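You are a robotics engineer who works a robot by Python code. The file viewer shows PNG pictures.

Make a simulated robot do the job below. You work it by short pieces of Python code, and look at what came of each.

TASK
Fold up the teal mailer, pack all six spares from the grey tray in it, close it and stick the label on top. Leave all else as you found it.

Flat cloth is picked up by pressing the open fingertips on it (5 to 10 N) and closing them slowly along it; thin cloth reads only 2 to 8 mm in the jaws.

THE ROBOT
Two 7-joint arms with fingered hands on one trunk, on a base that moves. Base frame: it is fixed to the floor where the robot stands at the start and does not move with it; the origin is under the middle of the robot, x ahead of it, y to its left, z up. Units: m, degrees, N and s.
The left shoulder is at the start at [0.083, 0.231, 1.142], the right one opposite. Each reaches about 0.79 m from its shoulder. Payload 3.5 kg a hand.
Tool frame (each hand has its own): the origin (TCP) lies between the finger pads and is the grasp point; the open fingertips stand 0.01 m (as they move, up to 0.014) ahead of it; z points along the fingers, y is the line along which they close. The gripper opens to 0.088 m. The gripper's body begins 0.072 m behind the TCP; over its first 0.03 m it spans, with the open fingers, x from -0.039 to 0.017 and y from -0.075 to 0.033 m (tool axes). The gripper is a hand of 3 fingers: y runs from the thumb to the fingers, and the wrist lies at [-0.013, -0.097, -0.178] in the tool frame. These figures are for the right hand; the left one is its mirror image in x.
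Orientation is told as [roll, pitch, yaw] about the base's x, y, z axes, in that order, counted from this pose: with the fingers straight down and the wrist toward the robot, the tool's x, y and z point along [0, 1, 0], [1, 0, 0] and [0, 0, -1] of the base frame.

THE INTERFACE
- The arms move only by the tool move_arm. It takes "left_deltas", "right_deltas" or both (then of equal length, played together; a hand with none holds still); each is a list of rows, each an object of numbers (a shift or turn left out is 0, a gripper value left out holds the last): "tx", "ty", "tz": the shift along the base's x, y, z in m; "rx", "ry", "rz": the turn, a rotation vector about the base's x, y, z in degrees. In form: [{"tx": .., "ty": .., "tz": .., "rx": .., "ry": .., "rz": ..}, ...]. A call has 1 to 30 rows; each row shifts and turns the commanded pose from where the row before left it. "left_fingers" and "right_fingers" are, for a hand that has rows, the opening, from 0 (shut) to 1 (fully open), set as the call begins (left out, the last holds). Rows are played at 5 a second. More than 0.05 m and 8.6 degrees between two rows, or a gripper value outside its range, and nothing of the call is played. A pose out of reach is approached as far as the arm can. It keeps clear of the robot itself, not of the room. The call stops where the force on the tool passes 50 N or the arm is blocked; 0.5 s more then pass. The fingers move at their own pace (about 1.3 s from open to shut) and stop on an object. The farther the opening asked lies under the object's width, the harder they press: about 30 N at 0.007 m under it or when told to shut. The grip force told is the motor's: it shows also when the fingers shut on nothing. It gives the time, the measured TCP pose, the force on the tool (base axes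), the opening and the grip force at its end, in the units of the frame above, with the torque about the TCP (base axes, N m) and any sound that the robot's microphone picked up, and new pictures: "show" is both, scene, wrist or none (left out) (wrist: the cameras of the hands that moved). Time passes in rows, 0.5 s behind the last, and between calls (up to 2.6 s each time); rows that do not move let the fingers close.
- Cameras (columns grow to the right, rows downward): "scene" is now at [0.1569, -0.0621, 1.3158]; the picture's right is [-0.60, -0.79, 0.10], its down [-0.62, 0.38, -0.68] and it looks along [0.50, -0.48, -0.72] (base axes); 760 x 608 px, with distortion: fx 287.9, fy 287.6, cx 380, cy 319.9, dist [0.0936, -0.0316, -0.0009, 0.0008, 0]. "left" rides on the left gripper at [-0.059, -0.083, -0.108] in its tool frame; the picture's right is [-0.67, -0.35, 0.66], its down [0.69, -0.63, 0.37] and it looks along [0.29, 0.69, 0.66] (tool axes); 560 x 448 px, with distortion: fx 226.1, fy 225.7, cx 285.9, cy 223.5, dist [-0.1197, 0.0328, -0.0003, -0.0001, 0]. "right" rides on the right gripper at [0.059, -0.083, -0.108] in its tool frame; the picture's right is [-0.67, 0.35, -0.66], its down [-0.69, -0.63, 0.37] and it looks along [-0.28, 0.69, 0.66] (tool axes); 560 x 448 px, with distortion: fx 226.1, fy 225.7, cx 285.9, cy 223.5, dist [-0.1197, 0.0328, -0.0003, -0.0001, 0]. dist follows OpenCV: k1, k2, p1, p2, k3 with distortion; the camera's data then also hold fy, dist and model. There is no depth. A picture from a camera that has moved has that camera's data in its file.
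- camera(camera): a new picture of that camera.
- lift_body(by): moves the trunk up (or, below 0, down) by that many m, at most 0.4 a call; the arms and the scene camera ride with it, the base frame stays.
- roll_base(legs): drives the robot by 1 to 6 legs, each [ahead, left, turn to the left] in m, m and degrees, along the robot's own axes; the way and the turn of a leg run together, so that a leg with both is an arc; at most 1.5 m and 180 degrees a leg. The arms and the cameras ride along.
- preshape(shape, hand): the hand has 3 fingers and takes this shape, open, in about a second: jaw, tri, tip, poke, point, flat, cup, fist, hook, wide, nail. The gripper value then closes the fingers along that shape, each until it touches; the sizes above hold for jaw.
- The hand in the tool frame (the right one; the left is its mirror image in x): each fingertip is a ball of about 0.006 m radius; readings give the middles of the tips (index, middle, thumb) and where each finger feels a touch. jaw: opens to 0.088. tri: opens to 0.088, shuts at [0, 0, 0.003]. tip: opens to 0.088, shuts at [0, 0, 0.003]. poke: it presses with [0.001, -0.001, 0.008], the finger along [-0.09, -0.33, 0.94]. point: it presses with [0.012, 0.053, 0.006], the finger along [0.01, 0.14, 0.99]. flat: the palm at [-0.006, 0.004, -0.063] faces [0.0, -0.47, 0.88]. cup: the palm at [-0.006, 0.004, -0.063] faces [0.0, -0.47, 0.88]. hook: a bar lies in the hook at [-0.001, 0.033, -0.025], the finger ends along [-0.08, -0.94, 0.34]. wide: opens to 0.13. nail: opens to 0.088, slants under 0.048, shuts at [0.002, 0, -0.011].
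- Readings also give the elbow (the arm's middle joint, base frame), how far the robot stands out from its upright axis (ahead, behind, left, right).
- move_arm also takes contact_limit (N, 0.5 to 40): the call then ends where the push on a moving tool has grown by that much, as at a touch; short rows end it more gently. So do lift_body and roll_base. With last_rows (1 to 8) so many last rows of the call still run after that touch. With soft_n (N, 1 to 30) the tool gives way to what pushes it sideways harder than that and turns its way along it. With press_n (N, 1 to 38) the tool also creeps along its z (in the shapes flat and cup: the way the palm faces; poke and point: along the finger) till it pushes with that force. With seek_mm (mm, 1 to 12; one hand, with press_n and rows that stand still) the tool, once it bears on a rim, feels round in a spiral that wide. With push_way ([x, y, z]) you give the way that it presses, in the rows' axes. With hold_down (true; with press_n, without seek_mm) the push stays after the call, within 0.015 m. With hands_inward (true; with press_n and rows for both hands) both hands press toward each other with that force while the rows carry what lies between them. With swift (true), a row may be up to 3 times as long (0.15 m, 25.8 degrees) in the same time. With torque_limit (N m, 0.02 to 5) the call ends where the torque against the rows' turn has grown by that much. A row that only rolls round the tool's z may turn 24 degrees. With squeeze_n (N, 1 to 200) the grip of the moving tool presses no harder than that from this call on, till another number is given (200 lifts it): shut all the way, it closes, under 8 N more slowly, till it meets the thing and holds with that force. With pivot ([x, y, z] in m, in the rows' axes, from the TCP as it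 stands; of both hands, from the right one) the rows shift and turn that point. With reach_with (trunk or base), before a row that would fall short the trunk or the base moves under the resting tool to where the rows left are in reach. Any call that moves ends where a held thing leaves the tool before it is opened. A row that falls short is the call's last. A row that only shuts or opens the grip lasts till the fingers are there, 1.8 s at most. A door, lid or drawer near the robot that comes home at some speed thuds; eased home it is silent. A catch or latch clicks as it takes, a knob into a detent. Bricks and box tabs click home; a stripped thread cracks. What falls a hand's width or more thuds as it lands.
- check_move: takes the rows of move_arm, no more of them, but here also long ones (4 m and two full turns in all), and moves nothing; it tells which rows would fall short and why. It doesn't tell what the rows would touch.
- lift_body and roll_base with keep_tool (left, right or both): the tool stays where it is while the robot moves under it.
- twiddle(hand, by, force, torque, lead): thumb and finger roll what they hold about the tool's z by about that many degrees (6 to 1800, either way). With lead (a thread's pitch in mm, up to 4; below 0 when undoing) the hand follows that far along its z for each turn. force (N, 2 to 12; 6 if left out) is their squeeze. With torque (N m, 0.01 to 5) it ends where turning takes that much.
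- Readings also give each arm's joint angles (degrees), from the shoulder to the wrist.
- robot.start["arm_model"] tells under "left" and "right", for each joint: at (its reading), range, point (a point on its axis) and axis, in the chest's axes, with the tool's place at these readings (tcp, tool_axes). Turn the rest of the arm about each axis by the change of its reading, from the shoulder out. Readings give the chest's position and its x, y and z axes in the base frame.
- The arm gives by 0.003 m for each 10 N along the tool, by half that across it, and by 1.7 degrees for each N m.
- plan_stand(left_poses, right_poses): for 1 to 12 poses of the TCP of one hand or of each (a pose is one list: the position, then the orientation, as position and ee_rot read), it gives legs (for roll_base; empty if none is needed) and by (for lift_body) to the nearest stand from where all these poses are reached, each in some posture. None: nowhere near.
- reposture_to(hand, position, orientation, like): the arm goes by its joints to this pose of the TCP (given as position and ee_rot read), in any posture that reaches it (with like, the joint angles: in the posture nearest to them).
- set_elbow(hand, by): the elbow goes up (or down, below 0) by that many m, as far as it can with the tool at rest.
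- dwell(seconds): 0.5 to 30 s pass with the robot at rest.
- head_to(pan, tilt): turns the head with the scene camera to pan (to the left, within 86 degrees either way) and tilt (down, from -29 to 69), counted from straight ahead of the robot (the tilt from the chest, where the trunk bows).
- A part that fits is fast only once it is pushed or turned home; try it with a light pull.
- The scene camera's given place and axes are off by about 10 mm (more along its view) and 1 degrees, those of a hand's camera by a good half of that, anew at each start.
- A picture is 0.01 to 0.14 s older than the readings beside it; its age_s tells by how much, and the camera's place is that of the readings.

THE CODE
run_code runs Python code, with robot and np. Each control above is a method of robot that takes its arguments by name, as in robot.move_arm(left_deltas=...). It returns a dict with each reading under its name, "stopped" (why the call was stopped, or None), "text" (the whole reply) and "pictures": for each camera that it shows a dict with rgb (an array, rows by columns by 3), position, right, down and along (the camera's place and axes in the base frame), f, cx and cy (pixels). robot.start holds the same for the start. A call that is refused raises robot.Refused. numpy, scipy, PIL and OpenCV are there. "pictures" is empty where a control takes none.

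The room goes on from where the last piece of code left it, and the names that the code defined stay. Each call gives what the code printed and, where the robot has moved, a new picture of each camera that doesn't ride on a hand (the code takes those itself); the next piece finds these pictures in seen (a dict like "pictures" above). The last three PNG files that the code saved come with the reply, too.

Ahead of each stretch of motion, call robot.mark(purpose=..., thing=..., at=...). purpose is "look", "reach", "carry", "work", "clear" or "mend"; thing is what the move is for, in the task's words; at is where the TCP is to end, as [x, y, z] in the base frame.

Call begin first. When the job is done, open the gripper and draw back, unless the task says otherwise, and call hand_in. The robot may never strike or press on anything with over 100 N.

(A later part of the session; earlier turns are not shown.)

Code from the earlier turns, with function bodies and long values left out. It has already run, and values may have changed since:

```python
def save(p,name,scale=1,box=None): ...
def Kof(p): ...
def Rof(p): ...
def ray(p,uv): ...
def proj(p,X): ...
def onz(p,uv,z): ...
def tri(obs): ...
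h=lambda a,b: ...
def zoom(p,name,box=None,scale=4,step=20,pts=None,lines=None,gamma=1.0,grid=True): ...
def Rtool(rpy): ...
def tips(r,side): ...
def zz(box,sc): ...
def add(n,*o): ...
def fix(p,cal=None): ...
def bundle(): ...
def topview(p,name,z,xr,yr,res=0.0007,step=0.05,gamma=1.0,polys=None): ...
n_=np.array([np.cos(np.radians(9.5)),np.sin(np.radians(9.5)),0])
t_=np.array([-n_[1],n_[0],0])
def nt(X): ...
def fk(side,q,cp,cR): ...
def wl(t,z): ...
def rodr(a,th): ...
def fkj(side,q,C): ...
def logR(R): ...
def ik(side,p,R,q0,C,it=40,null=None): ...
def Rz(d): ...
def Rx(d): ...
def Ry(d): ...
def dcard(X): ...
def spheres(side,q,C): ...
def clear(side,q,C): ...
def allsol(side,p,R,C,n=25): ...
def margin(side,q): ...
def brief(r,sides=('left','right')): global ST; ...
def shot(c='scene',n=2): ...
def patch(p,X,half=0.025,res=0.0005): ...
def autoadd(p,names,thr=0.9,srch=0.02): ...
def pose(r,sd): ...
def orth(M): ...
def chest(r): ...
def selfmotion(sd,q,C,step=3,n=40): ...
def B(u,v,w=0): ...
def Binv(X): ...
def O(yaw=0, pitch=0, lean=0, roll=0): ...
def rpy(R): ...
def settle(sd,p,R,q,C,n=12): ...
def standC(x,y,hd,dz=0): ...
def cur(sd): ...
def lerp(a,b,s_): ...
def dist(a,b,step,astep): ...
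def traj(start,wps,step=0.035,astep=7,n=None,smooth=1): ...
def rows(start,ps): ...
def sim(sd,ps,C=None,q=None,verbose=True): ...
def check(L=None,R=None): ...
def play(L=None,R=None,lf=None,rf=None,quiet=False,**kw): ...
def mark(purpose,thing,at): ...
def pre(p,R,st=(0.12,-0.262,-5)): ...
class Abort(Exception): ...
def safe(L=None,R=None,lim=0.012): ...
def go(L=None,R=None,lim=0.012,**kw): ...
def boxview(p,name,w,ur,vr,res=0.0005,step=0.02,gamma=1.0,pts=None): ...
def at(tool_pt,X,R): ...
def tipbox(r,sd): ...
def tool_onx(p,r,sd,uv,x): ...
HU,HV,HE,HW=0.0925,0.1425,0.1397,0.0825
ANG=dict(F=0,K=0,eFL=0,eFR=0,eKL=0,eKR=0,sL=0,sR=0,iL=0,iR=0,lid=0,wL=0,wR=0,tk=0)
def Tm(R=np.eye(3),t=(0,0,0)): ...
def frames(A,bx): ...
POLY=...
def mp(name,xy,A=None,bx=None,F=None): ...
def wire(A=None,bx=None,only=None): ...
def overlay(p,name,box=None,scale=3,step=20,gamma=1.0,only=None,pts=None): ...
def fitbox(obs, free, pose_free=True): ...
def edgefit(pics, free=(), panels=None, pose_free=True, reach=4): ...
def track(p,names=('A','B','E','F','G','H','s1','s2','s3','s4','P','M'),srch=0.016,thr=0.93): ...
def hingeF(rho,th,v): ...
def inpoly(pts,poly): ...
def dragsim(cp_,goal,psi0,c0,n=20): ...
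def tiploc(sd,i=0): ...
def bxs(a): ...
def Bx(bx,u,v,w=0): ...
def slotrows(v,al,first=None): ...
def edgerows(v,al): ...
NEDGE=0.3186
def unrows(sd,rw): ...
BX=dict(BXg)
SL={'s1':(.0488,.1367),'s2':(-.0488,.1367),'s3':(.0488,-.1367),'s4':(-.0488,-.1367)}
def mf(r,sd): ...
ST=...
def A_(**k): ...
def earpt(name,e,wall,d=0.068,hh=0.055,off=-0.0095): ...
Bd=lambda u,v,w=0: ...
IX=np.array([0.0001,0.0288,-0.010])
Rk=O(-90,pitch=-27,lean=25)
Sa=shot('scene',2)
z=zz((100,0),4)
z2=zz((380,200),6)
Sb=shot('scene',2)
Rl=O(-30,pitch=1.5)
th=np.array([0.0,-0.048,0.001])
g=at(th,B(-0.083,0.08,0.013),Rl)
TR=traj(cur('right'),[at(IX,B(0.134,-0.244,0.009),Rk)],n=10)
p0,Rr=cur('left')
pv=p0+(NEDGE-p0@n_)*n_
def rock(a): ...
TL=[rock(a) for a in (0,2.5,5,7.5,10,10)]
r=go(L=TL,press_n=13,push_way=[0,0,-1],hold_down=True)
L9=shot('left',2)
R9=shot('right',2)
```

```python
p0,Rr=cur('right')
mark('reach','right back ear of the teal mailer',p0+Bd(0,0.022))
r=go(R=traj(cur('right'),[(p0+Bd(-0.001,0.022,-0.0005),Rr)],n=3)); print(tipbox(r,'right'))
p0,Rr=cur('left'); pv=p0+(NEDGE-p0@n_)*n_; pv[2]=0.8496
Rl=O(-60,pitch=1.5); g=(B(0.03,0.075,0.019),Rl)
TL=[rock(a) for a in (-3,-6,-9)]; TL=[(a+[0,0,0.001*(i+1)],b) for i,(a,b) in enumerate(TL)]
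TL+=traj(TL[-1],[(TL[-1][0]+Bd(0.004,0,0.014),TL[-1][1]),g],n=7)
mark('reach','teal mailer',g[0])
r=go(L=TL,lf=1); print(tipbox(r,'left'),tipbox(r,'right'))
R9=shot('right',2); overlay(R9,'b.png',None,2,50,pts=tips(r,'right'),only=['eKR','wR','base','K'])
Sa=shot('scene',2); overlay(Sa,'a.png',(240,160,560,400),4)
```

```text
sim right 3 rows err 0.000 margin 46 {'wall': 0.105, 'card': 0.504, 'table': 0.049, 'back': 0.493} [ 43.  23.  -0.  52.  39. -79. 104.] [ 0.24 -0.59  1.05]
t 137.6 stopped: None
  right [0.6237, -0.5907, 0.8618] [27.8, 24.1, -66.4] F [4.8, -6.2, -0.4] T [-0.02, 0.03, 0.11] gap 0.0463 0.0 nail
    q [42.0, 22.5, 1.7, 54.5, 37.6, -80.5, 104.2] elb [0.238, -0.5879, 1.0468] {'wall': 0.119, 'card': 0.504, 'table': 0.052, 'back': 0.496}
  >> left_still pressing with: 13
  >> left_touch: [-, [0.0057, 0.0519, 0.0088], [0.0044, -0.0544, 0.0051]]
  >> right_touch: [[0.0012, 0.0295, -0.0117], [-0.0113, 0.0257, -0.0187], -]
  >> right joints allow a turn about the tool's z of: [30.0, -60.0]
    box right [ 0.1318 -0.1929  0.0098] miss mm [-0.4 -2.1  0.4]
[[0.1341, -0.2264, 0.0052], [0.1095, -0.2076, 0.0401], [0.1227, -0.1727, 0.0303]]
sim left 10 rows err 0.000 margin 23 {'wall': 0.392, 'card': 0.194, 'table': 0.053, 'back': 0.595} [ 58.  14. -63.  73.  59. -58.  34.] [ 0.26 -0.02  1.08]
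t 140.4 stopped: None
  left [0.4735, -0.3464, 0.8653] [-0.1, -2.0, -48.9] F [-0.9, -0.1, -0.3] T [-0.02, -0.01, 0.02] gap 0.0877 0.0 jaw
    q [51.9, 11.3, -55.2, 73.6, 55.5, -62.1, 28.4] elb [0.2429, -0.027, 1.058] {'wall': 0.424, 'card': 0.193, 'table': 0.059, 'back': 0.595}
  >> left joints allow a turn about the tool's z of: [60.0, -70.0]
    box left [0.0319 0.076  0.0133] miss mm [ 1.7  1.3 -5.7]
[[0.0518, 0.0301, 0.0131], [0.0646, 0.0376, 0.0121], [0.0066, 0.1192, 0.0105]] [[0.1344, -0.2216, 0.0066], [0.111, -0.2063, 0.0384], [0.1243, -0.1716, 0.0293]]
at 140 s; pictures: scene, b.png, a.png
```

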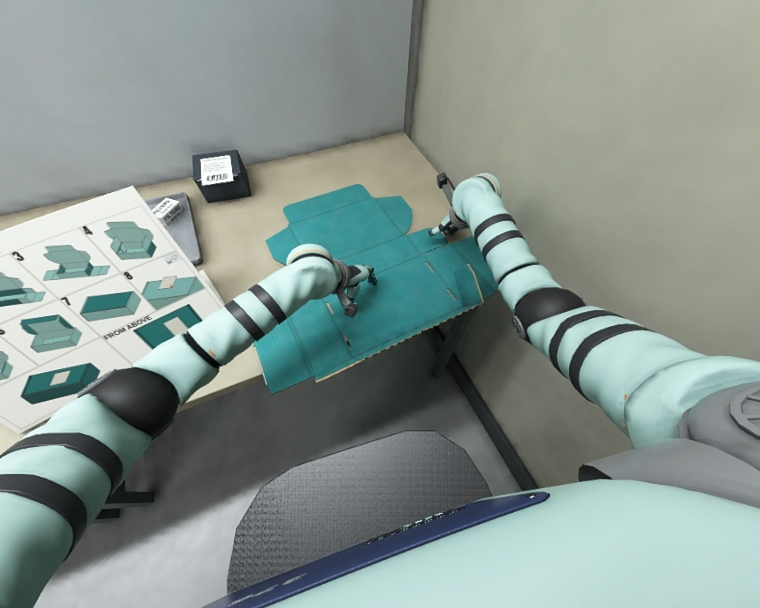

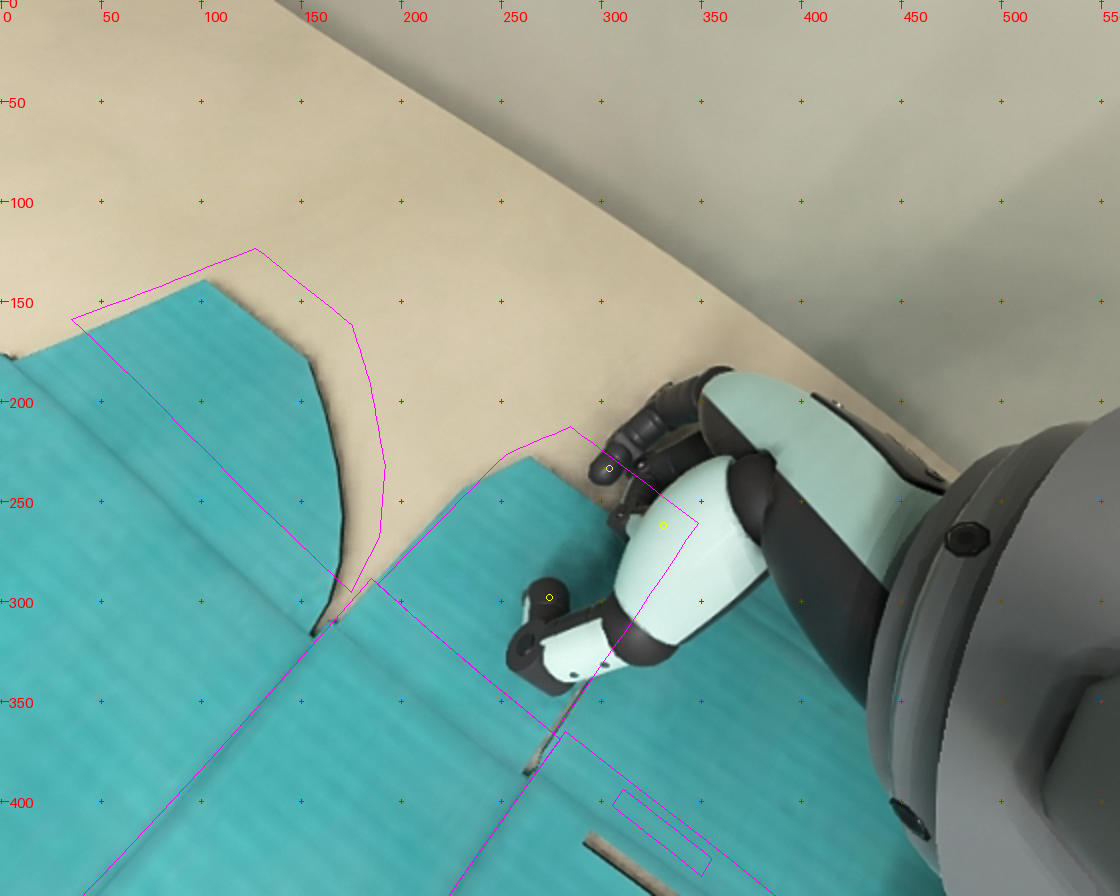

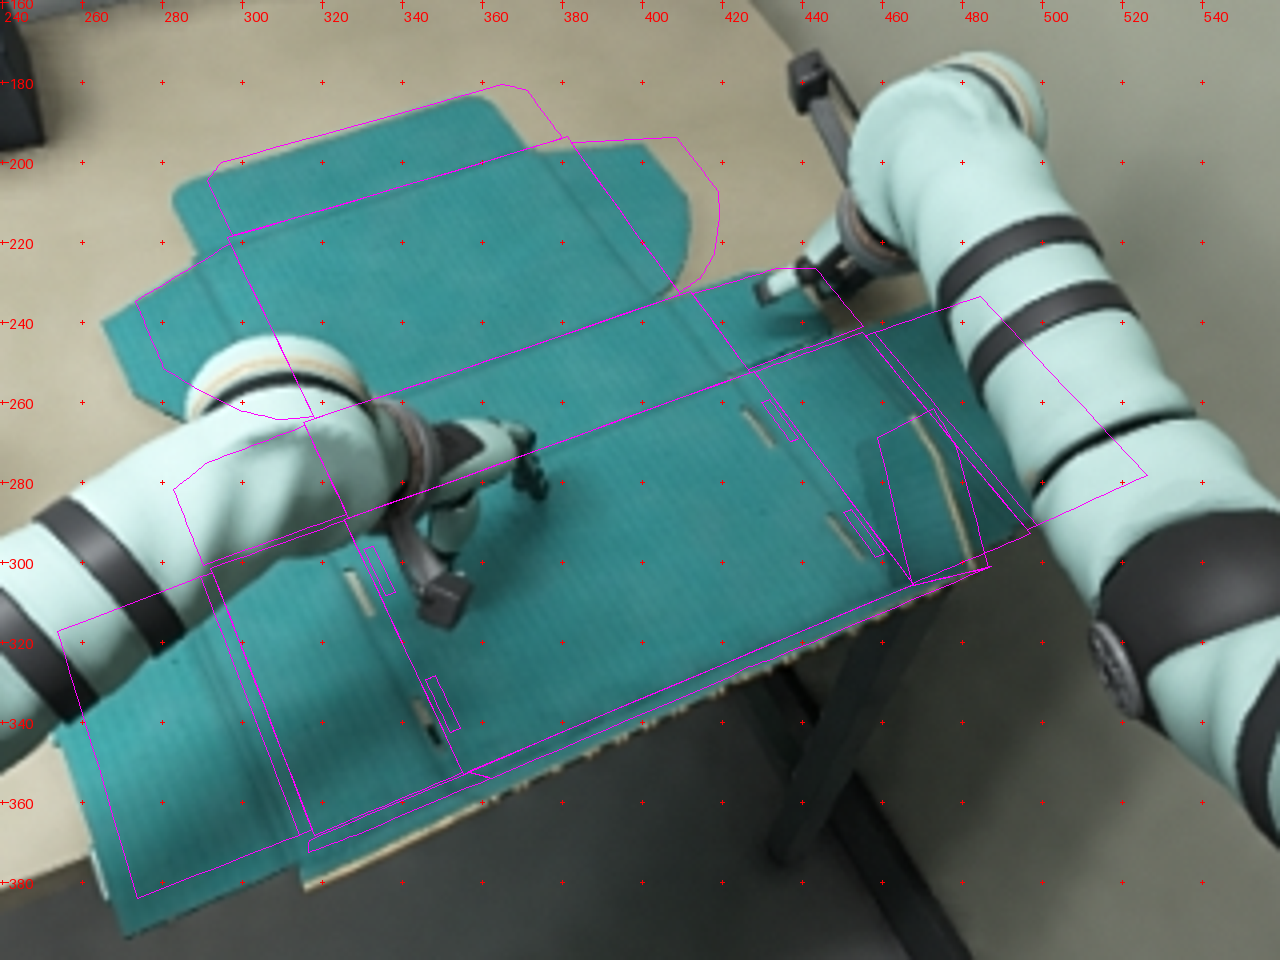

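```python
z=zz((240,160),4)
fitbox([(Sa,'iL',(.082,.0853),z(124,936)),(Sa,'wL',(.074,-.146),z(101,321)),(Sa,'wR',(.074,.146),z(642,143)),(Sa,'base',SL['s1'],z(359,592)),(Sa,'base',SL['s3'],z(758,426)),(Sa,'base',SL['s4'],z(847,537)),
(Sa,'eFL',(.0885,.064),z(305,888)),(Sa,'eFR',(.0885,-.064),z(914,419)),(R9,'eKR',(.0885,.064),h(531,457)),(R9,'wR',(.074,.146),h(205,280))],['F','eFR'])
print(nt(BX['c']),tipbox(ST,'right'),tipbox(ST,'left'),nt(mp('iL',(.082,-.0853))[0]))
JM=np.array([-0.0095,0.0494,0.003]); JI=np.array([0.0052,0.0496,0.0023]); JF=(JM+JI)/2
for lean,pt in ((25,-50),(15,-50),(20,-45),(30,-45)):
    g=at(JM,B(0.125,-0.243,0.007),O(-90,pitch=pt,lean=lean)); print(lean,pt,Binv(g[0]+g[1]@JI).round(4)); sim('right',traj(cur('right'),[g]))
```

```text
{'F': 59.3, 'eFR': 82.5} {'c': array([ 0.45  , -0.4147,  0.852 ]), 'psi': np.float64(13.321871184901719)} res [0.2 0.9 0.7 0.4 0.5 0.5 1.1 0.2 0.2 0.6]
[ 0.375 -0.483  0.852] [[0.13, -0.2401, 0.0066], [0.1072, -0.2239, 0.0384], [0.1217, -0.1897, 0.0293]] [[0.0568, 0.0145, 0.0131], [0.0698, 0.0215, 0.0121], [0.0149, 0.1052, 0.0105]] [ 0.44  -0.164  0.852]
25 -50 [ 0.1382 -0.2437  0.0135]
sim right 4 rows, err 0.000 margin 35 {'wall': 0.052, 'card': 0.522, 'table': 0.054, 'back': 0.497} [ 50.  30.   8.  37.  68. -88.  83.] [ 0.26 -0.62  1.09]
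15 -50 [ 0.1391 -0.2437  0.0111]
sim right 4 rows, err 0.009 margin 15 {'wall': 0.058, 'card': 0.522, 'table': 0.056, 'back': 0.476} [ 62.  29.  14.  17.  55. -89.  82.] [ 0.3  -0.6   1.15]
20 -45 [ 0.1387 -0.2436  0.0124]
sim right 3 rows, err 0.000 margin 34 {'wall': 0.073, 'card': 0.522, 'table': 0.057, 'back': 0.487} [ 52.  28.   7.  36.  61. -90.  89.] [ 0.27 -0.6   1.1 ]
30 -45 [ 0.1376 -0.2436  0.0147]
sim right 3 rows, err 0.000 margin 48 {'wall': 0.07, 'card': 0.522, 'table': 0.055, 'back': 0.504} [ 42.  29.   5.  52.  66. -83.  88.] [ 0.24 -0.62  1.06]
at 140 s; pictures: none, as the robot has not moved
```

```python
import inspect
ps=shot('scene',1); pl=shot('left',1); pr=shot('right',1)
overlay(ps,'s.png',None,1.6,40); overlay(pl,'l.png',None,2,40); overlay(pr,'r.png',None,2,40)
print(POLY.keys()); 
for k in POLY: print(k,np.array(POLY[k]).round(4).tolist())
print(ST['text'])
```

```text
dict_keys(['base', 'F', 'K', 'eFL', 'eFR', 'eKL', 'eKR', 'lid', 'tk', 'wL', 'wR', 'sL', 'tL', 'iL', 'sR', 'tR', 'iR'])
base [[-0.0925, -0.1425], [-0.0925, 0.1425], [0.0925, 0.1425], [0.0925, -0.1425]]
F [[0.0, -0.1397], [0.0815, -0.1397], [0.0815, -0.0105], [0.071, 0.0], [0.0815, 0.0105], [0.0815, 0.1397], [0.0, 0.1397]]
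K [[0.0, -0.1397], [0.0825, -0.1397], [0.0825, 0.1397], [0.0, 0.1397]]
eFL [[0.0, 0.003], [0.0885, 0.003], [0.0885, 0.064], [0.064, 0.076], [0.0, 0.0795]]
eFR [[0.0, -0.003], [0.0885, -0.003], [0.0885, -0.064], [0.064, -0.076], [0.0, -0.0795]]
eKL [[0.0, -0.003], [0.0885, -0.003], [0.0885, -0.064], [0.064, -0.076], [0.0, -0.0795]]
eKR [[0.0, 0.003], [0.0885, 0.003], [0.0885, 0.064], [0.064, 0.076], [0.0, 0.0795]]
lid [[0.0, -0.132], [0.181, -0.132], [0.181, 0.132], [0.0, 0.132]]
tk [[0.0, -0.128], [0.062, -0.127], [0.077, -0.112], [0.077, 0.112], [0.062, 0.127], [0.0, 0.128]]
wL [[0.0, -0.002], [0.02, -0.008], [0.04, -0.025], [0.06, -0.054], [0.074, -0.08], [0.074, -0.146], [0.0, -0.174]]
wR [[0.0, 0.002], [0.02, 0.008], [0.04, 0.025], [0.06, 0.054], [0.074, 0.08], [0.074, 0.146], [0.0, 0.174]]
sL [[0.0, -0.0915], [0.0825, -0.0915], [0.0825, 0.0915], [0.0, 0.0915]]
tL [[0.0, -0.088], [0.007, -0.088], [0.007, 0.088], [0.0, 0.088]]
iL [[0.0, -0.088], [0.082, -0.0853], [0.082, 0.0853], [0.0, 0.088]]
sR [[0.0, -0.0915], [0.0825, -0.0915], [0.0825, 0.0915], [0.0, 0.0915]]
tR [[0.0, -0.088], [0.007, -0.088], [0.007, 0.088], [0.0, 0.088]]
iR [[0.0, -0.088], [0.082, -0.0853], [0.082, 0.0853], [0.0, 0.088]]
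clock: 140.4
left_position: [0.4735, -0.3464, 0.8653]
left_ee_rot: [-0.1, -2.0, -48.9]
left_force: [-0.9, -0.1, -0.3]
left_wrist_torque: [-0.02, -0.01, 0.02]
left_finger_gap: 0.0877
left_grasp_force: 0.0
left_shape: jaw
left_fingertips: [[-0.0056, 0.0497, 0.0019], [0.0092, 0.0495, 0.0029], [-0.0004, -0.0502, 0.001]]
left_joint angles: [51.9, 11.3, -55.2, 73.6, 55.5, -62.1, 28.4]
left_elbow: [0.2429, -0.027, 1.058]
right_position: [0.625, -0.5892, 0.8607]
right_ee_rot: [27.8, 24.2, -66.4]
right_force: [0.4, 0.0, 0.6]
right_wrist_torque: [0.02, 0.0, 0.0]
right_finger_gap: 0.0434
right_grasp_force: 0.0
right_shape: nail
right_fingertips: [[0.0, 0.0278, -0.0115], [-0.0076, -0.0035, -0.0391], [0.0006, -0.0281, -0.0109]]
right_joint angles: [41.9, 22.3, 1.7, 54.6, 37.6, -80.4, 104.4]
right_elbow: [0.2347, -0.5896, 1.0466]
left joints allow a turn about the tool's z of: [60.0, -70.0]
trunk travel left (down, up): [-0.315, 0.139]
robot x, y, heading: [-0.0274, -0.2726, 1.8]
stands out: [0.655, 0.25, 0.311, 0.408]
chest position: [-0.0342, -0.2733, 1.2416]
chest axes: [[0.9979, 0.0328, -0.0555], [-0.0328, 0.9995, 0.001], [0.0555, 0.0008, 0.9985]]
head pan, tilt: [-17.0, 56.9]
at 140 s; pictures: s.png, l.png, r.png
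```

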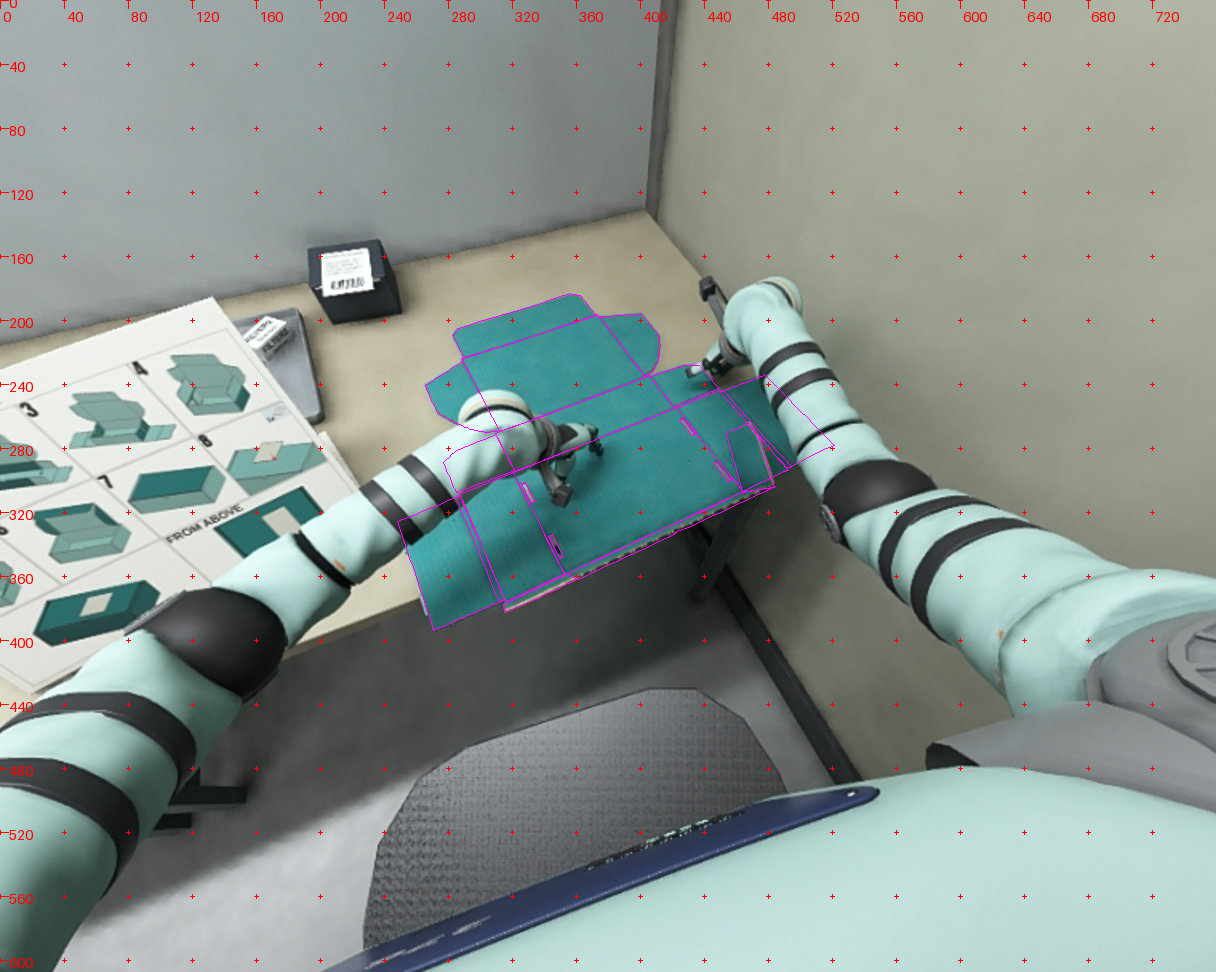

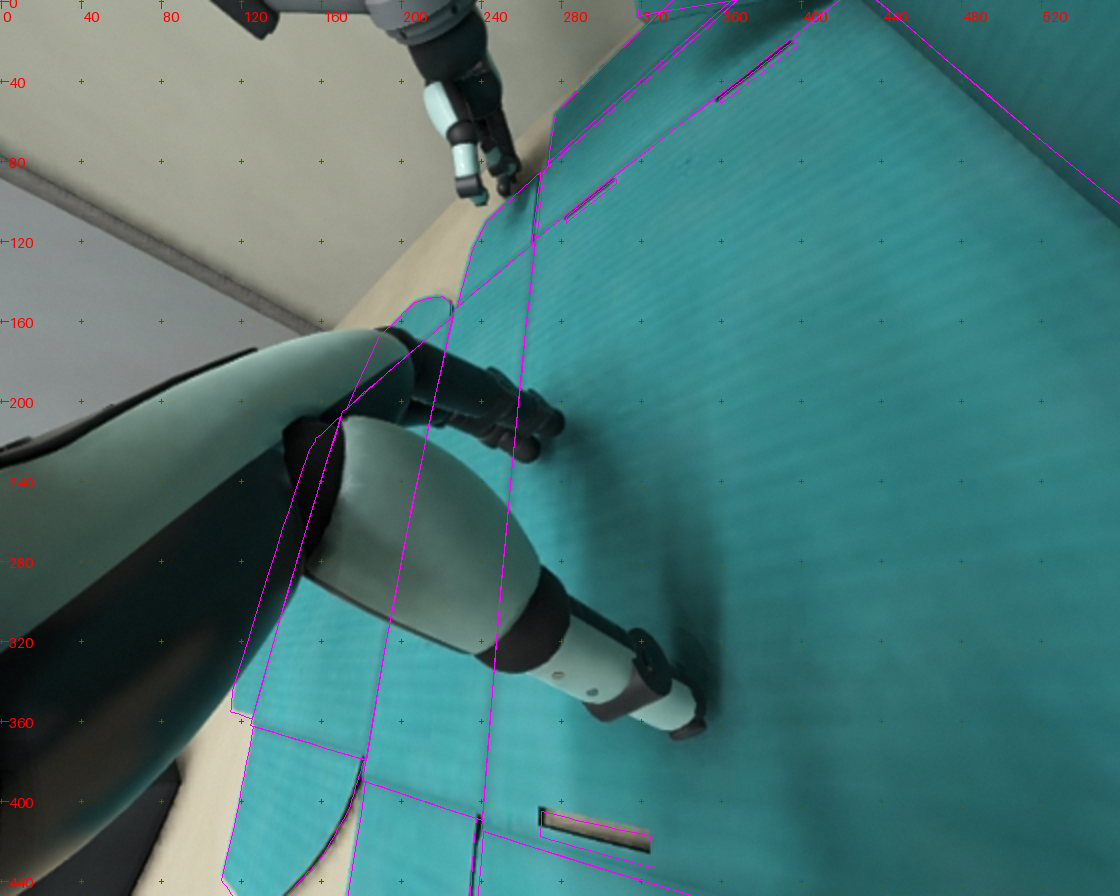

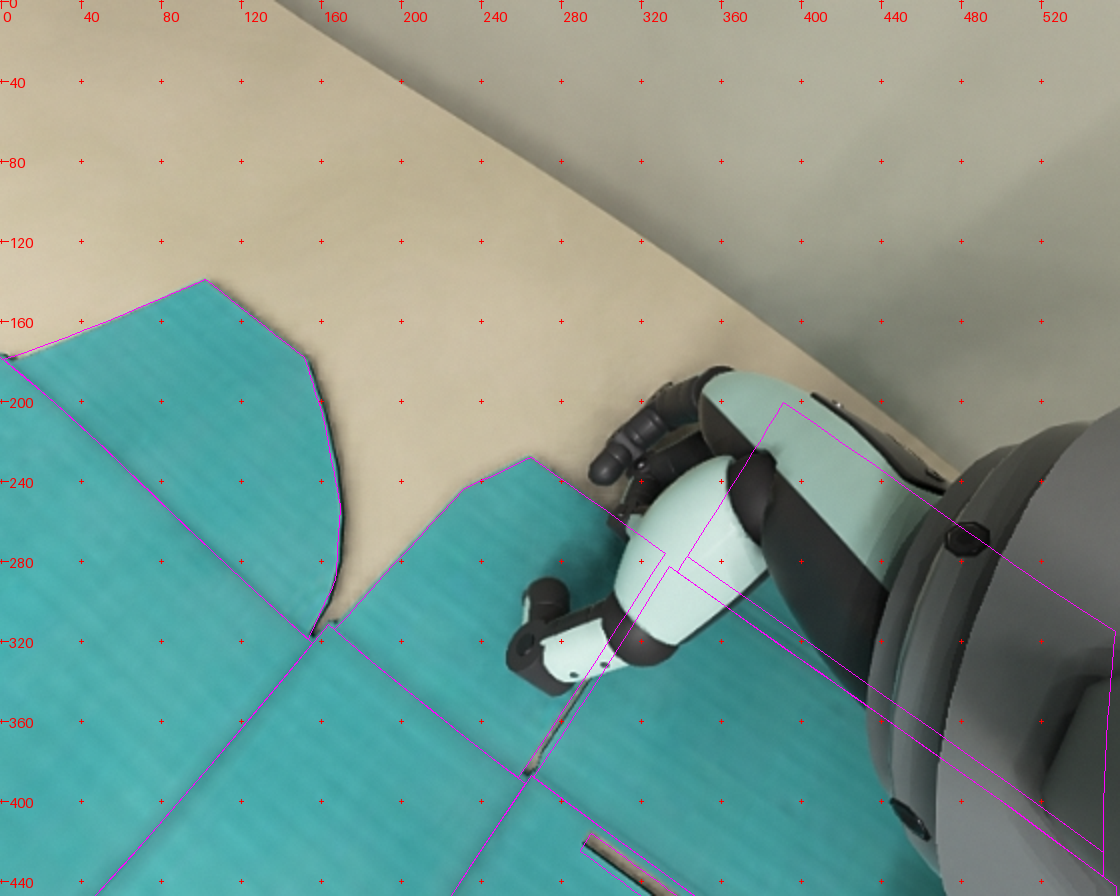

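```python
print(JM,JI,JF)
def armgap(qL,qR,C=None):
    C=C or chest(ST); a=spheres('left',qL,C); b=spheres('right',qR,C)
    D=np.linalg.norm(a[:,None,:3]-b[None,:,:3],axis=2)-a[:,None,3]-b[None,:,3]; i=np.unravel_index(D.argmin(),D.shape); return round(float(D.min()),3),i
def panelgap(sd,q,A,C=None,skip=()):
    C=C or chest(ST); s=spheres(sd,q,C); F=frames(A,BX); out={}
    import cv2
    for k in POLY:
        if k in skip: continue
        X=(s[:,:3]-F[k][:3,3])@F[k][:3,:3]; P=(np.array(POLY[k])*1000).astype(np.float32)
        d=np.array([np.hypot(max(0,-cv2.pointPolygonTest(P,(float(x[0]*1000),float(x[1]*1000)),True))/1000,x[2]) for x in X])-s[:,3]
        if d.min()<0.03: out[k]=(round(float(d.min()),3),int(d.argmin()))
    return out
LTH=np.array([0,-0.0502,0.001])
RL=O(-25,1.5); Llev=at(LTH,B(-0.083,0.06,0.011),RL)
TL=traj(cur('left'),[Llev]); qL=sim('left',TL); print(panelgap('left',qL,ANG))
RH=O(-90,-48,27); Rh=at(JM,B(0.125,-0.243,0.005),RH)
TR=traj(cur('right'),[(Rh[0]+[0,0,0.02],RH),Rh]); qR=sim('right',TR); print(armgap(qL,qR))
for P in (JM,JI,[0,-0.05,0.001]): print(Binv(Rh[0]+RH@np.array(P)).round(4))
# ear fold
def earR(e,d,hh=0.036,off=-0.0085,K=0): return mp('eKR',np.array([[d,hh,off]]),A=A_(eKR=e,K=K))[0]
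W=[at(JM,earR(e,d),O(-90,p,27)) for e,d,p in ((12,0.078,-48),(30,0.074,-48),(50,0.07,-46),(70,0.068,-42),(90,0.068,-38),(110,0.068,-34),(130,0.068,-30),(150,0.068,-26),(165,0.068,-24))]
T2=traj(Rh,W,step=0.02,smooth=0); q2=sim('right',T2,q=qR); print(armgap(qL,q2))
def kpin(K,lean,d=0.058,hh=0.052): return (mp('eKR',np.array([[d,hh,-0.0012]]),A=A_(eKR=90,K=K))[0],O(-90,0,lean))
for l0,l1 in ((0,40),(-15,45),(10,30)):
    T3=traj(T2[-1],[kpin(0,l0)]); q3=sim('right',T3,q=q2); print(armgap(qL,q3))
    q=q3
    for K in range(10,91,10):
        q=sim('right',[kpin(K,l0+(l1-l0)*K/90)],q=q,verbose=K in(50,90))
        if K in (50,90): print('  ',K,armgap(qL,q),panelgap('right',q,A_(K=K,eKR=90,F=90 if K==90 else 59)),panelgap('left',qL,A_(K=K,eKR=90)))
```

```text
[-0.0095  0.0494  0.003 ] [0.0052 0.0496 0.0023] [-0.0022  0.0495  0.0027]
sim left 6 rows, err 0.000 margin 22 {'wall': 0.374, 'card': 0.206, 'table': 0.055, 'back': 0.606} [ 45.  -1. -60.  81.  31. -95.  90.] [ 0.21 -0.08  1.02]
{}
sim right 4 rows, err 0.000 margin 41 {'wall': 0.059, 'card': 0.523, 'table': 0.06, 'back': 0.5} [ 46.  30.   6.  43.  68. -86.  85.] [ 0.25 -0.62  1.08]
(0.131, (np.int64(12), np.int64(4)))
[ 0.125 -0.243  0.005]
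[ 0.138  -0.2437  0.012 ]
[ 0.0993 -0.178   0.0763]
sim right 12 rows, err 0.000 margin 29 {'wall': 0.078, 'card': 0.333, 'table': 0.069, 'back': 0.509} [  41.   20.  -25.   79.   44. -100.  143.] [ 0.23 -0.57  1.03]
(0.034, (np.int64(12), np.int64(6)))
sim right 6 rows, err 0.000 margin 20 {'wall': 0.213, 'card': 0.337, 'table': 0.096, 'back': 0.422} [  69.   11.  -17.   22.   25. -103.  126.] [ 0.31 -0.48  1.15]
(0.049, (np.int64(9), np.int64(4)))
sim right 1 rows, err 0.000 margin 29 {'wall': 0.22, 'card': 0.389, 'table': 0.116, 'back': 0.533} [  34.    6.   -1.   86.    8. -112.  125.] [ 0.2  -0.51  1.  ]
   50 (0.005, (np.int64(12), np.int64(6))) {'eKR': (0.02, 13)} {}
sim right 1 rows, err 0.000 margin 30 {'wall': 0.215, 'card': 0.406, 'table': 0.081, 'back': 0.62} [ 14.   7.  -6. 102.  -3. -90. 128.] [ 0.1  -0.54  0.95]
   90 (0.001, (np.int64(12), np.int64(8))) {'F': (0.023, 11), 'eFR': (0.012, 13), 'eKR': (0.025, 14)} {}
sim right 7 rows, err 0.049 margin 21 {'wall': 0.214, 'card': 0.335, 'table': 0.097, 'back': 0.424} [  71.   18.  -43.   27.   56. -118.  131.] [ 0.32 -0.5   1.16]
(0.074, (np.int64(9), np.int64(4)))
sim right 1 rows, err 0.095 margin 2 {'wall': 0.223, 'card': 0.355, 'table': 0.096, 'back': 0.417} [ 76.   8. -19.   4.  18. -88. 133.] [ 0.32 -0.45  1.18]
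   50 (0.055, (np.int64(9), np.int64(4))) {'K': (0.03, 14), 'lid': (-0.003, 12), 'wR': (0.013, 14)} {}
sim right 1 rows, err 0.167 margin 2 {'wall': 0.242, 'card': 0.299, 'table': 0.005, 'back': 0.464} [ 64.  -1.  46.   4. -86. -67. 170.] [ 0.29 -0.46  1.11]
   90 (-0.005, (np.int64(10), np.int64(6))) {'base': (0.013, 11), 'K': (-0.045, 10), 'eKR': (-0.0, 13), 'lid': (-0.032, 10), 'wR': (0.02, 13), 'sR': (0.024, 13)} {}
sim right 5 rows, err 0.000 margin 31 {'wall': 0.212, 'card': 0.339, 'table': 0.096, 'back': 0.443} [  56.   13.  -14.   47.   22. -108.  132.] [ 0.28 -0.51  1.09]
(0.046, (np.int64(12), np.int64(4)))
sim right 1 rows, err 0.000 margin 28 {'wall': 0.22, 'card': 0.389, 'table': 0.116, 'back': 0.531} [  34.    5.    0.   85.    8. -112.  124.] [ 0.2  -0.51  1.  ]
   50 (0.004, (np.int64(12), np.int64(6))) {'eKR': (0.02, 13)} {}
sim right 1 rows, err 0.000 margin 28 {'wall': 0.216, 'card': 0.399, 'table': 0.087, 'back': 0.598} [  20.    5.   -3.   99.    2. -102.  124.] [ 0.13 -0.52  0.96]
   90 (-0.0, (np.int64(12), np.int64(7))) {'eFR': (0.024, 13), 'eKR': (0.026, 14)} {}
at 140 s; pictures: none, as the robot has not moved
```

```python
RL=O(-30,1.5); Llev=at(LTH,B(-0.083,0.08,0.011),RL)
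RH=O(-90,-48,27); Rh=at(JM,B(0.122,-0.243,0.0055),RH)
mark('reach','right back ear of the mailer',Rh[0])
TL=traj(cur('left'),[(Llev[0]+[0,0,0.003],RL)]); TR=traj(cur('right'),[(Rh[0]+[0,0,0.008],RH)],n=len(TL))
print('R tcp w',[round(float(Binv(p)[2]),3) for p,_ in TR])
r=go(TL,TR)
print(tipbox(r,'left'),tipbox(r,'right'))
```

```text
R tcp w [0.017, 0.026, 0.035, 0.044, 0.052]
sim left 5 rows err 0.000 margin 26 {'wall': 0.399, 'card': 0.207, 'table': 0.056, 'back': 0.609} [ 44.   3. -60.  87.  33. -94.  85.] [ 0.21 -0.06  1.02]
sim right 5 rows err 0.000 margin 45 {'wall': 0.059, 'card': 0.517, 'table': 0.054, 'back': 0.498} [ 45.  31.   5.  47.  70. -88.  88.] [ 0.25 -0.63  1.08]
t 142.6 stopped: None
  left [0.3967, -0.3726, 0.8688] [0.2, -1.7, -16.4] F [-0.6, -0.6, 0.7] T [0.03, -0.02, 0.02] gap 0.0877 0.0 jaw
    q [37.7, -0.7, -54.4, 88.1, 27.6, -95.3, 78.5] elb [0.1814, -0.076, 0.9984] {'wall': 0.399, 'card': 0.252, 'table': 0.064, 'back': 0.675}
  right [0.6063, -0.596, 0.9029] [37.2, 41.3, -49.9] F [0.5, 0.1, 0.6] T [0.04, 0.0, -0.01] gap 0.0434 0.0 nail
    q [44.2, 26.8, 13.6, 50.4, 64.2, -92.8, 88.2] elb [0.245, -0.6157, 1.0645] {'wall': 0.06, 'card': 0.558, 'table': 0.078, 'back': 0.518}
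  >> left joints allow a turn about the tool's z of: [130.0, -20.0]
  >> right joints allow a turn about the tool's z of: [20.0, -70.0]
    box left [-0.0422  0.0533  0.0168] miss mm [-2.2 -2.2  0.5]
    box right [ 0.1103 -0.2124  0.0509] miss mm [-2.5 -0.8 -1.4]
[[-0.0018, 0.0238, 0.0164], [0.0054, 0.0367, 0.0154], [-0.0859, 0.0778, 0.0143]] [[0.1162, -0.2396, 0.0394], [0.0905, -0.2391, 0.0732], [0.098, -0.2016, 0.0762]]
at 143 s; pictures: scene
```

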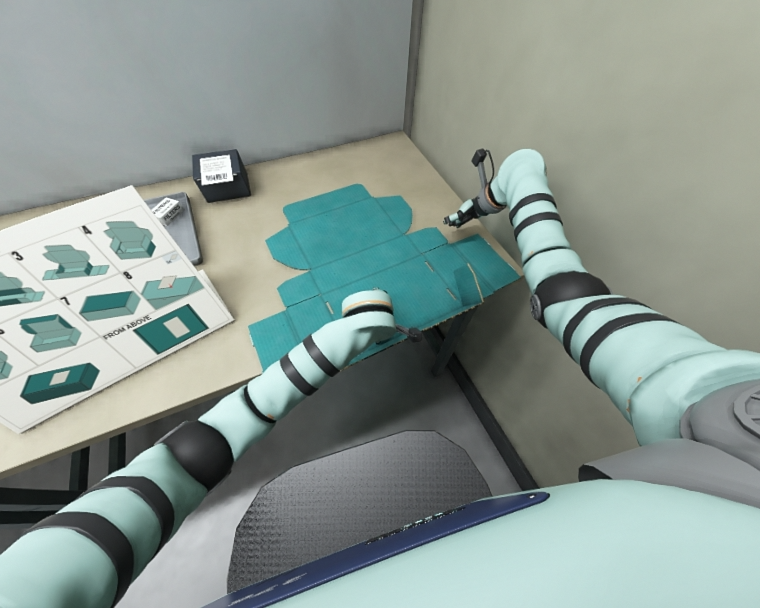

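```python
r=robot.preshape(shape='jaw',hand='right'); brief(r)
print(tipbox(r,'left'),tipbox(r,'right'))
print('miss L',((np.array(r['left_position'])-TL[-1][0])*1000).round(1),'R',((np.array(r['right_position'])-TR[-1][0])*1000).round(1))
pr=shot('right',1); overlay(pr,'r.png',(120,100,480,400),3,20)
```

```text
t 143.4 stopped: None
  left [0.3968, -0.3724, 0.8687] [0.2, -1.7, -16.4] F [-0.1, 0.1, 0.1] T [0.01, 0.0, 0.01] gap 0.0877 0.1 jaw
    q [37.7, -0.7, -54.4, 88.0, 27.6, -95.3, 78.5] elb [0.1814, -0.076, 0.9984] {'wall': 0.399, 'card': 0.251, 'table': 0.063, 'back': 0.675}
  right [0.6064, -0.5958, 0.9029] [37.2, 41.3, -49.9] F [-1.0, 0.7, -0.8] T [0.01, 0.0, 0.04] gap 0.0835 0.0 jaw
    q [44.2, 26.8, 13.6, 50.4, 64.2, -92.8, 88.2] elb [0.2438, -0.611, 1.0632] {'wall': 0.06, 'card': 0.558, 'table': 0.078, 'back': 0.518}
[[-0.0016, 0.0239, 0.0163], [0.0056, 0.0369, 0.0153], [-0.0858, 0.078, 0.0142]] [[0.1313, -0.2426, 0.0203], [0.1186, -0.2398, 0.0137], [0.0949, -0.1781, 0.0838]]
miss L [-2.1 -2.   0.4] R [-2.4 -0.6 -1.4]
at 143 s; pictures: scene, r.png
```

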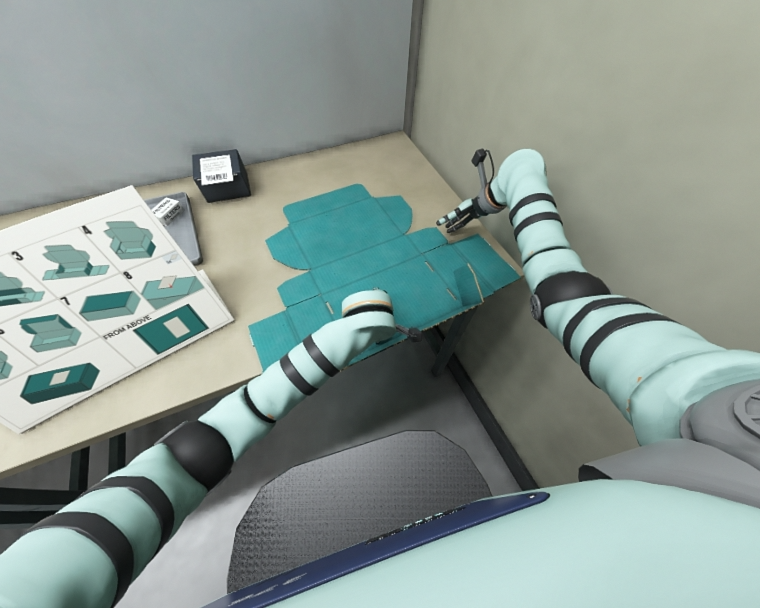

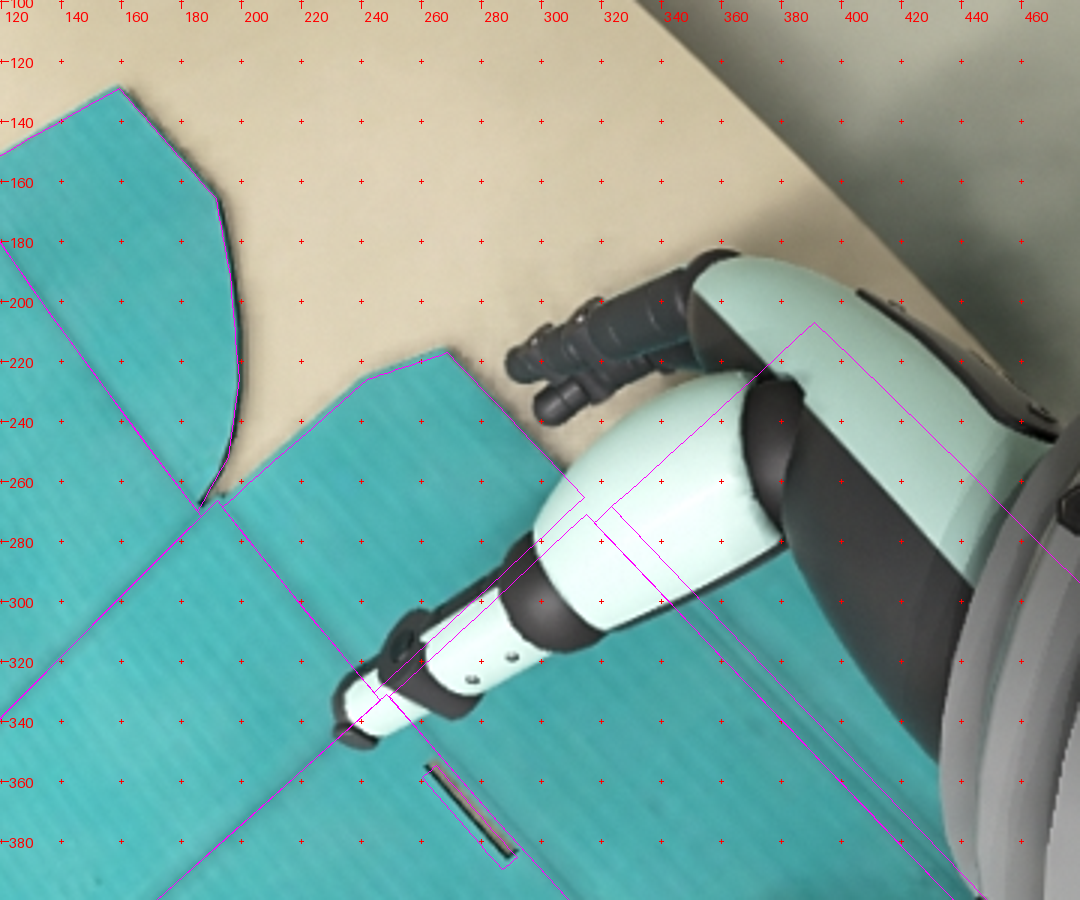

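```python
pL,RLm=cur('left')
mark('work','mailer blank (lever its back off the table)',pL+[0,0,-0.012])
r=robot.move_arm(left_deltas=[{'tz':-0.005},{'tz':-0.003},{'tx':0},{'tx':0},{'tx':0}],press_n=13,push_way=[0,0,-1],hold_down=True); brief(r,['left']); print(tipbox(r,'left'))
```

```text
t 144.9 stopped: None
  left [0.3972, -0.371, 0.8596] [0.3, -2.1, -16.4] F [-0.5, 2.0, 13.7] T [0.02, -0.17, -0.04] gap 0.0819 0.0 jaw
    q [37.6, -0.6, -55.2, 86.6, 26.1, -92.9, 78.2] elb [0.1782, -0.0747, 0.9953] {'wall': 0.399, 'card': 0.253, 'table': 0.056, 'back': 0.676}
  >> left_mean force: [0.96, 1.63, 16.47]
  >> left_still pressing with: 13
  >> left_touch: [-, [0.0079, 0.0528, 0.0092], [-0.001, -0.0543, 0.0056]]
  >> right_mean force: [-0.35, 0.02, 0.17]
  >> left joints allow a turn about the tool's z of: [120.0, -20.0]
[[-0.0009, 0.0252, 0.0075], [0.0063, 0.0381, 0.0066], [-0.0853, 0.0806, 0.0052]]
at 145 s; pictures: scene
```

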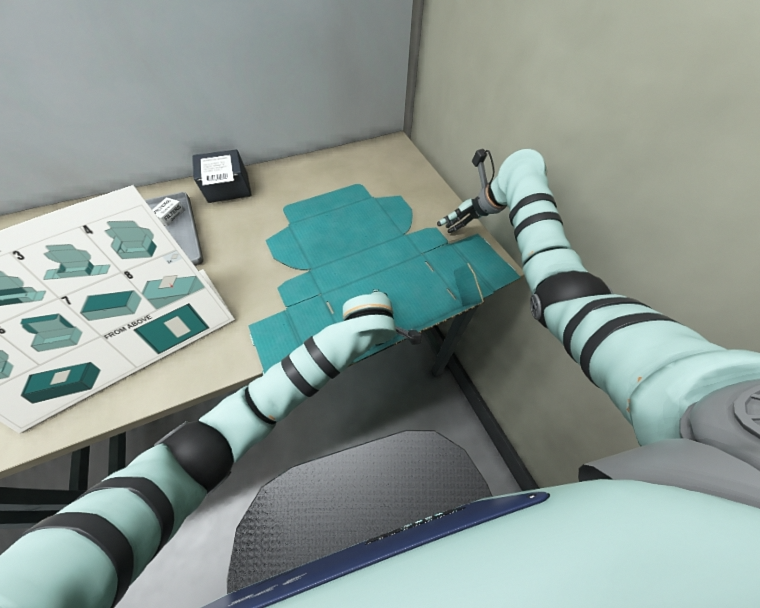

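```python
p0,Rr=cur('left'); pv=p0+n_*(NEDGE-p0@n_); pv[2]=0.8496
TL=[rock(a) for a in (2.2,4.4,6.6,8.8,11)]
mark('work','mailer blank (lever its back off the table)',TL[-1][0])
r=go(TL+[TL[-1]],None,press_n=13,push_way=[0,0,-1],hold_down=True); print(tipbox(r,'left'),tipbox(r,'right'))
pr=shot('right',1); pf=fix(pr)
def tilt(X,a): Q=rodr(t_,-np.radians(a)); return pv+(X-pv)@Q.T
zoom(pr,'r.png',(120,100,480,400),3,20,lines=[proj(pf,tilt(w,11)) for w in wire()])
```

```text
sim left 6 rows err 0.000 margin 23 {'wall': 0.398, 'card': 0.248, 'table': 0.053, 'back': 0.678} [ 36.   0. -61.  88.  12. -90.  82.] [ 0.17 -0.07  0.99]
t 146.7 stopped: None
  left [0.3953, -0.3719, 0.863] [4.6, -11.0, -17.5] F [-2.5, 3.3, 12.8] T [0.2, 0.37, -0.09] gap 0.08 0.0 jaw
    q [35.8, 0.7, -61.0, 89.4, 14.3, -90.9, 81.8] elb [0.1681, -0.0659, 0.9916] {'wall': 0.4, 'card': 0.254, 'table': 0.057, 'back': 0.692}
  >> left_still pressing with: 13
  >> left_touch: [-, [0.0075, 0.053, 0.0083], [-0.0014, -0.0533, 0.0068]]
  >> left joints allow a turn about the tool's z of: [150.0, -20.0]
    box left [-0.0434  0.0543  0.011 ] miss mm [ 0.2 -0.5  1.3]
[[-0.0039, 0.0244, 0.0182], [0.0043, 0.037, 0.0186], [-0.085, 0.0789, 0.0009]] [[0.1311, -0.2431, 0.0222], [0.1192, -0.2432, 0.0148], [0.0923, -0.178, 0.0851]]
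at 147 s; pictures: scene, r.png
```

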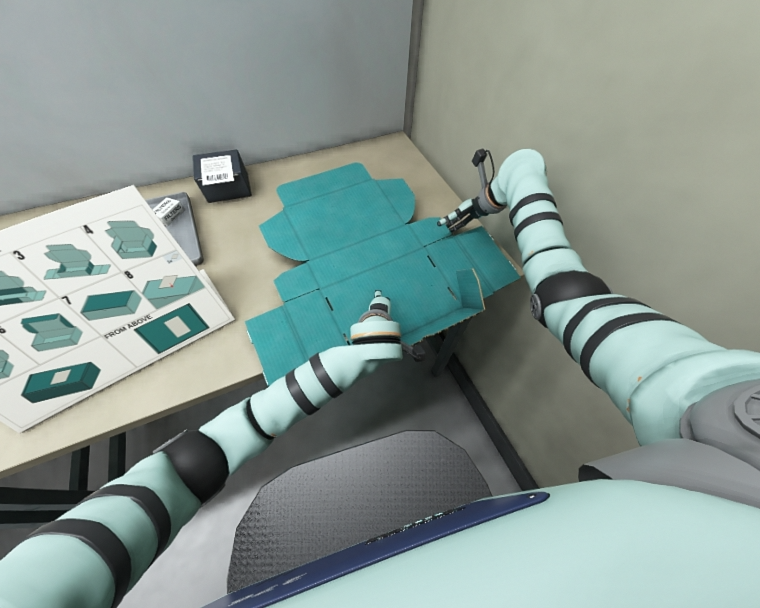

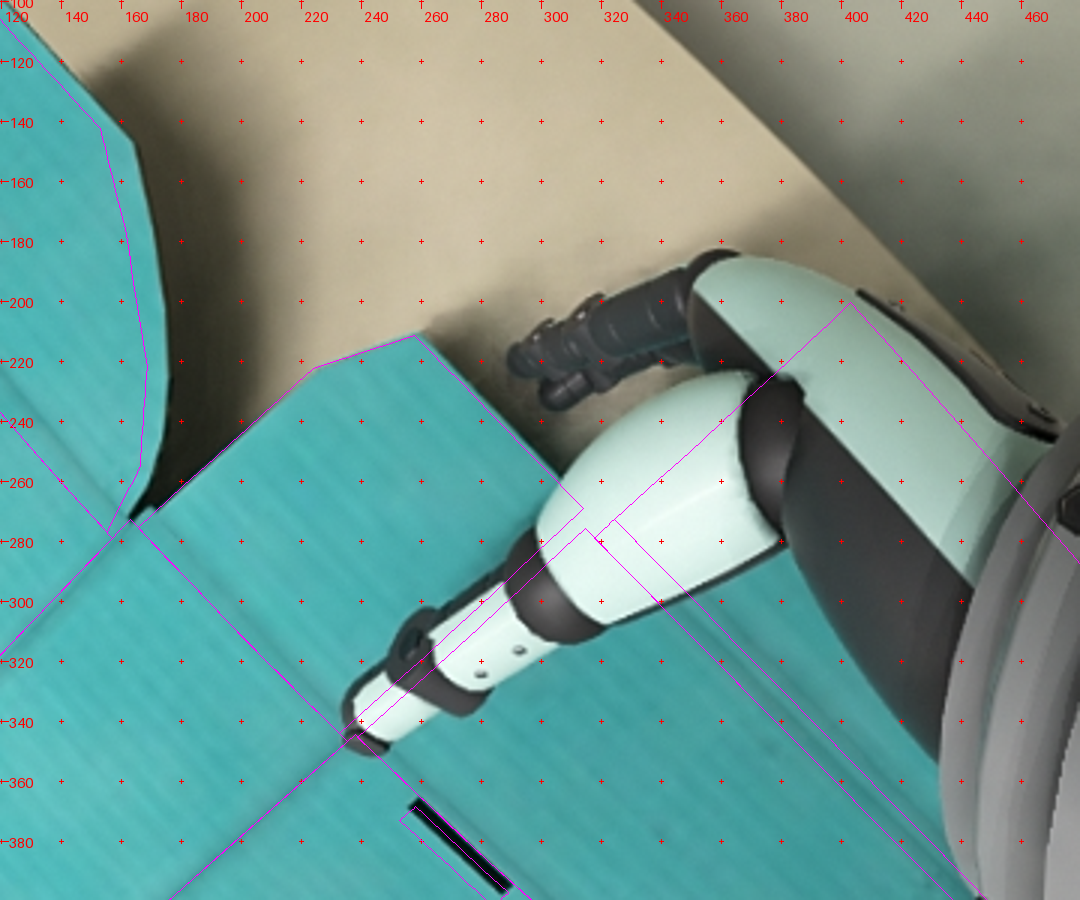

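```python
RH=cur('right')[1]
W=[at(JM,B(0.120,-0.236,0.0075),RH),at(JM,B(0.120,-0.219,0.0075),RH)]
mark('reach','right back ear of the mailer',W[-1][0])
r=go(None,W); print(tipbox(r,'right'))
if r['stopped'] or np.linalg.norm(r['right_force'])>4: raise Abort('force')
pr=shot('right',1); zoom(pr,'r.png',(160,140,420,360),3,20)
```

```text
sim right 2 rows err 0.000 margin 47 {'wall': 0.066, 'card': 0.534, 'table': 0.069, 'back': 0.516} [ 42.  27.   7.  53.  67. -90.  92.] [ 0.24 -0.61  1.06]
t 147.9 stopped: None
  right [0.6003, -0.5713, 0.8973] [37.2, 41.1, -50.0] F [1.1, -1.9, 0.1] T [-0.02, -0.05, 0.01] gap 0.0858 0.1 jaw
    q [42.2, 24.4, 12.4, 54.7, 62.9, -92.9, 91.3] elb [0.236, -0.6045, 1.0534] {'wall': 0.084, 'card': 0.534, 'table': 0.073, 'back': 0.518}
  >> left_still pressing with: 13
  >> left_touch: [-, [0.0067, 0.0527, 0.0089], [-0.0008, -0.0553, 0.0062]]
  >> right_touch: [[0.0067, 0.0375, -0.0185], -, -]
  >> right joints allow a turn about the tool's z of: [30.0, -80.0]
    box right [ 0.1101 -0.187   0.0453] miss mm [-0.9  0.9 -0.9]
[[0.1319, -0.2199, 0.0133], [0.1201, -0.2183, 0.0069], [0.0934, -0.1528, 0.077]]
at 148 s; pictures: scene, r.png
```

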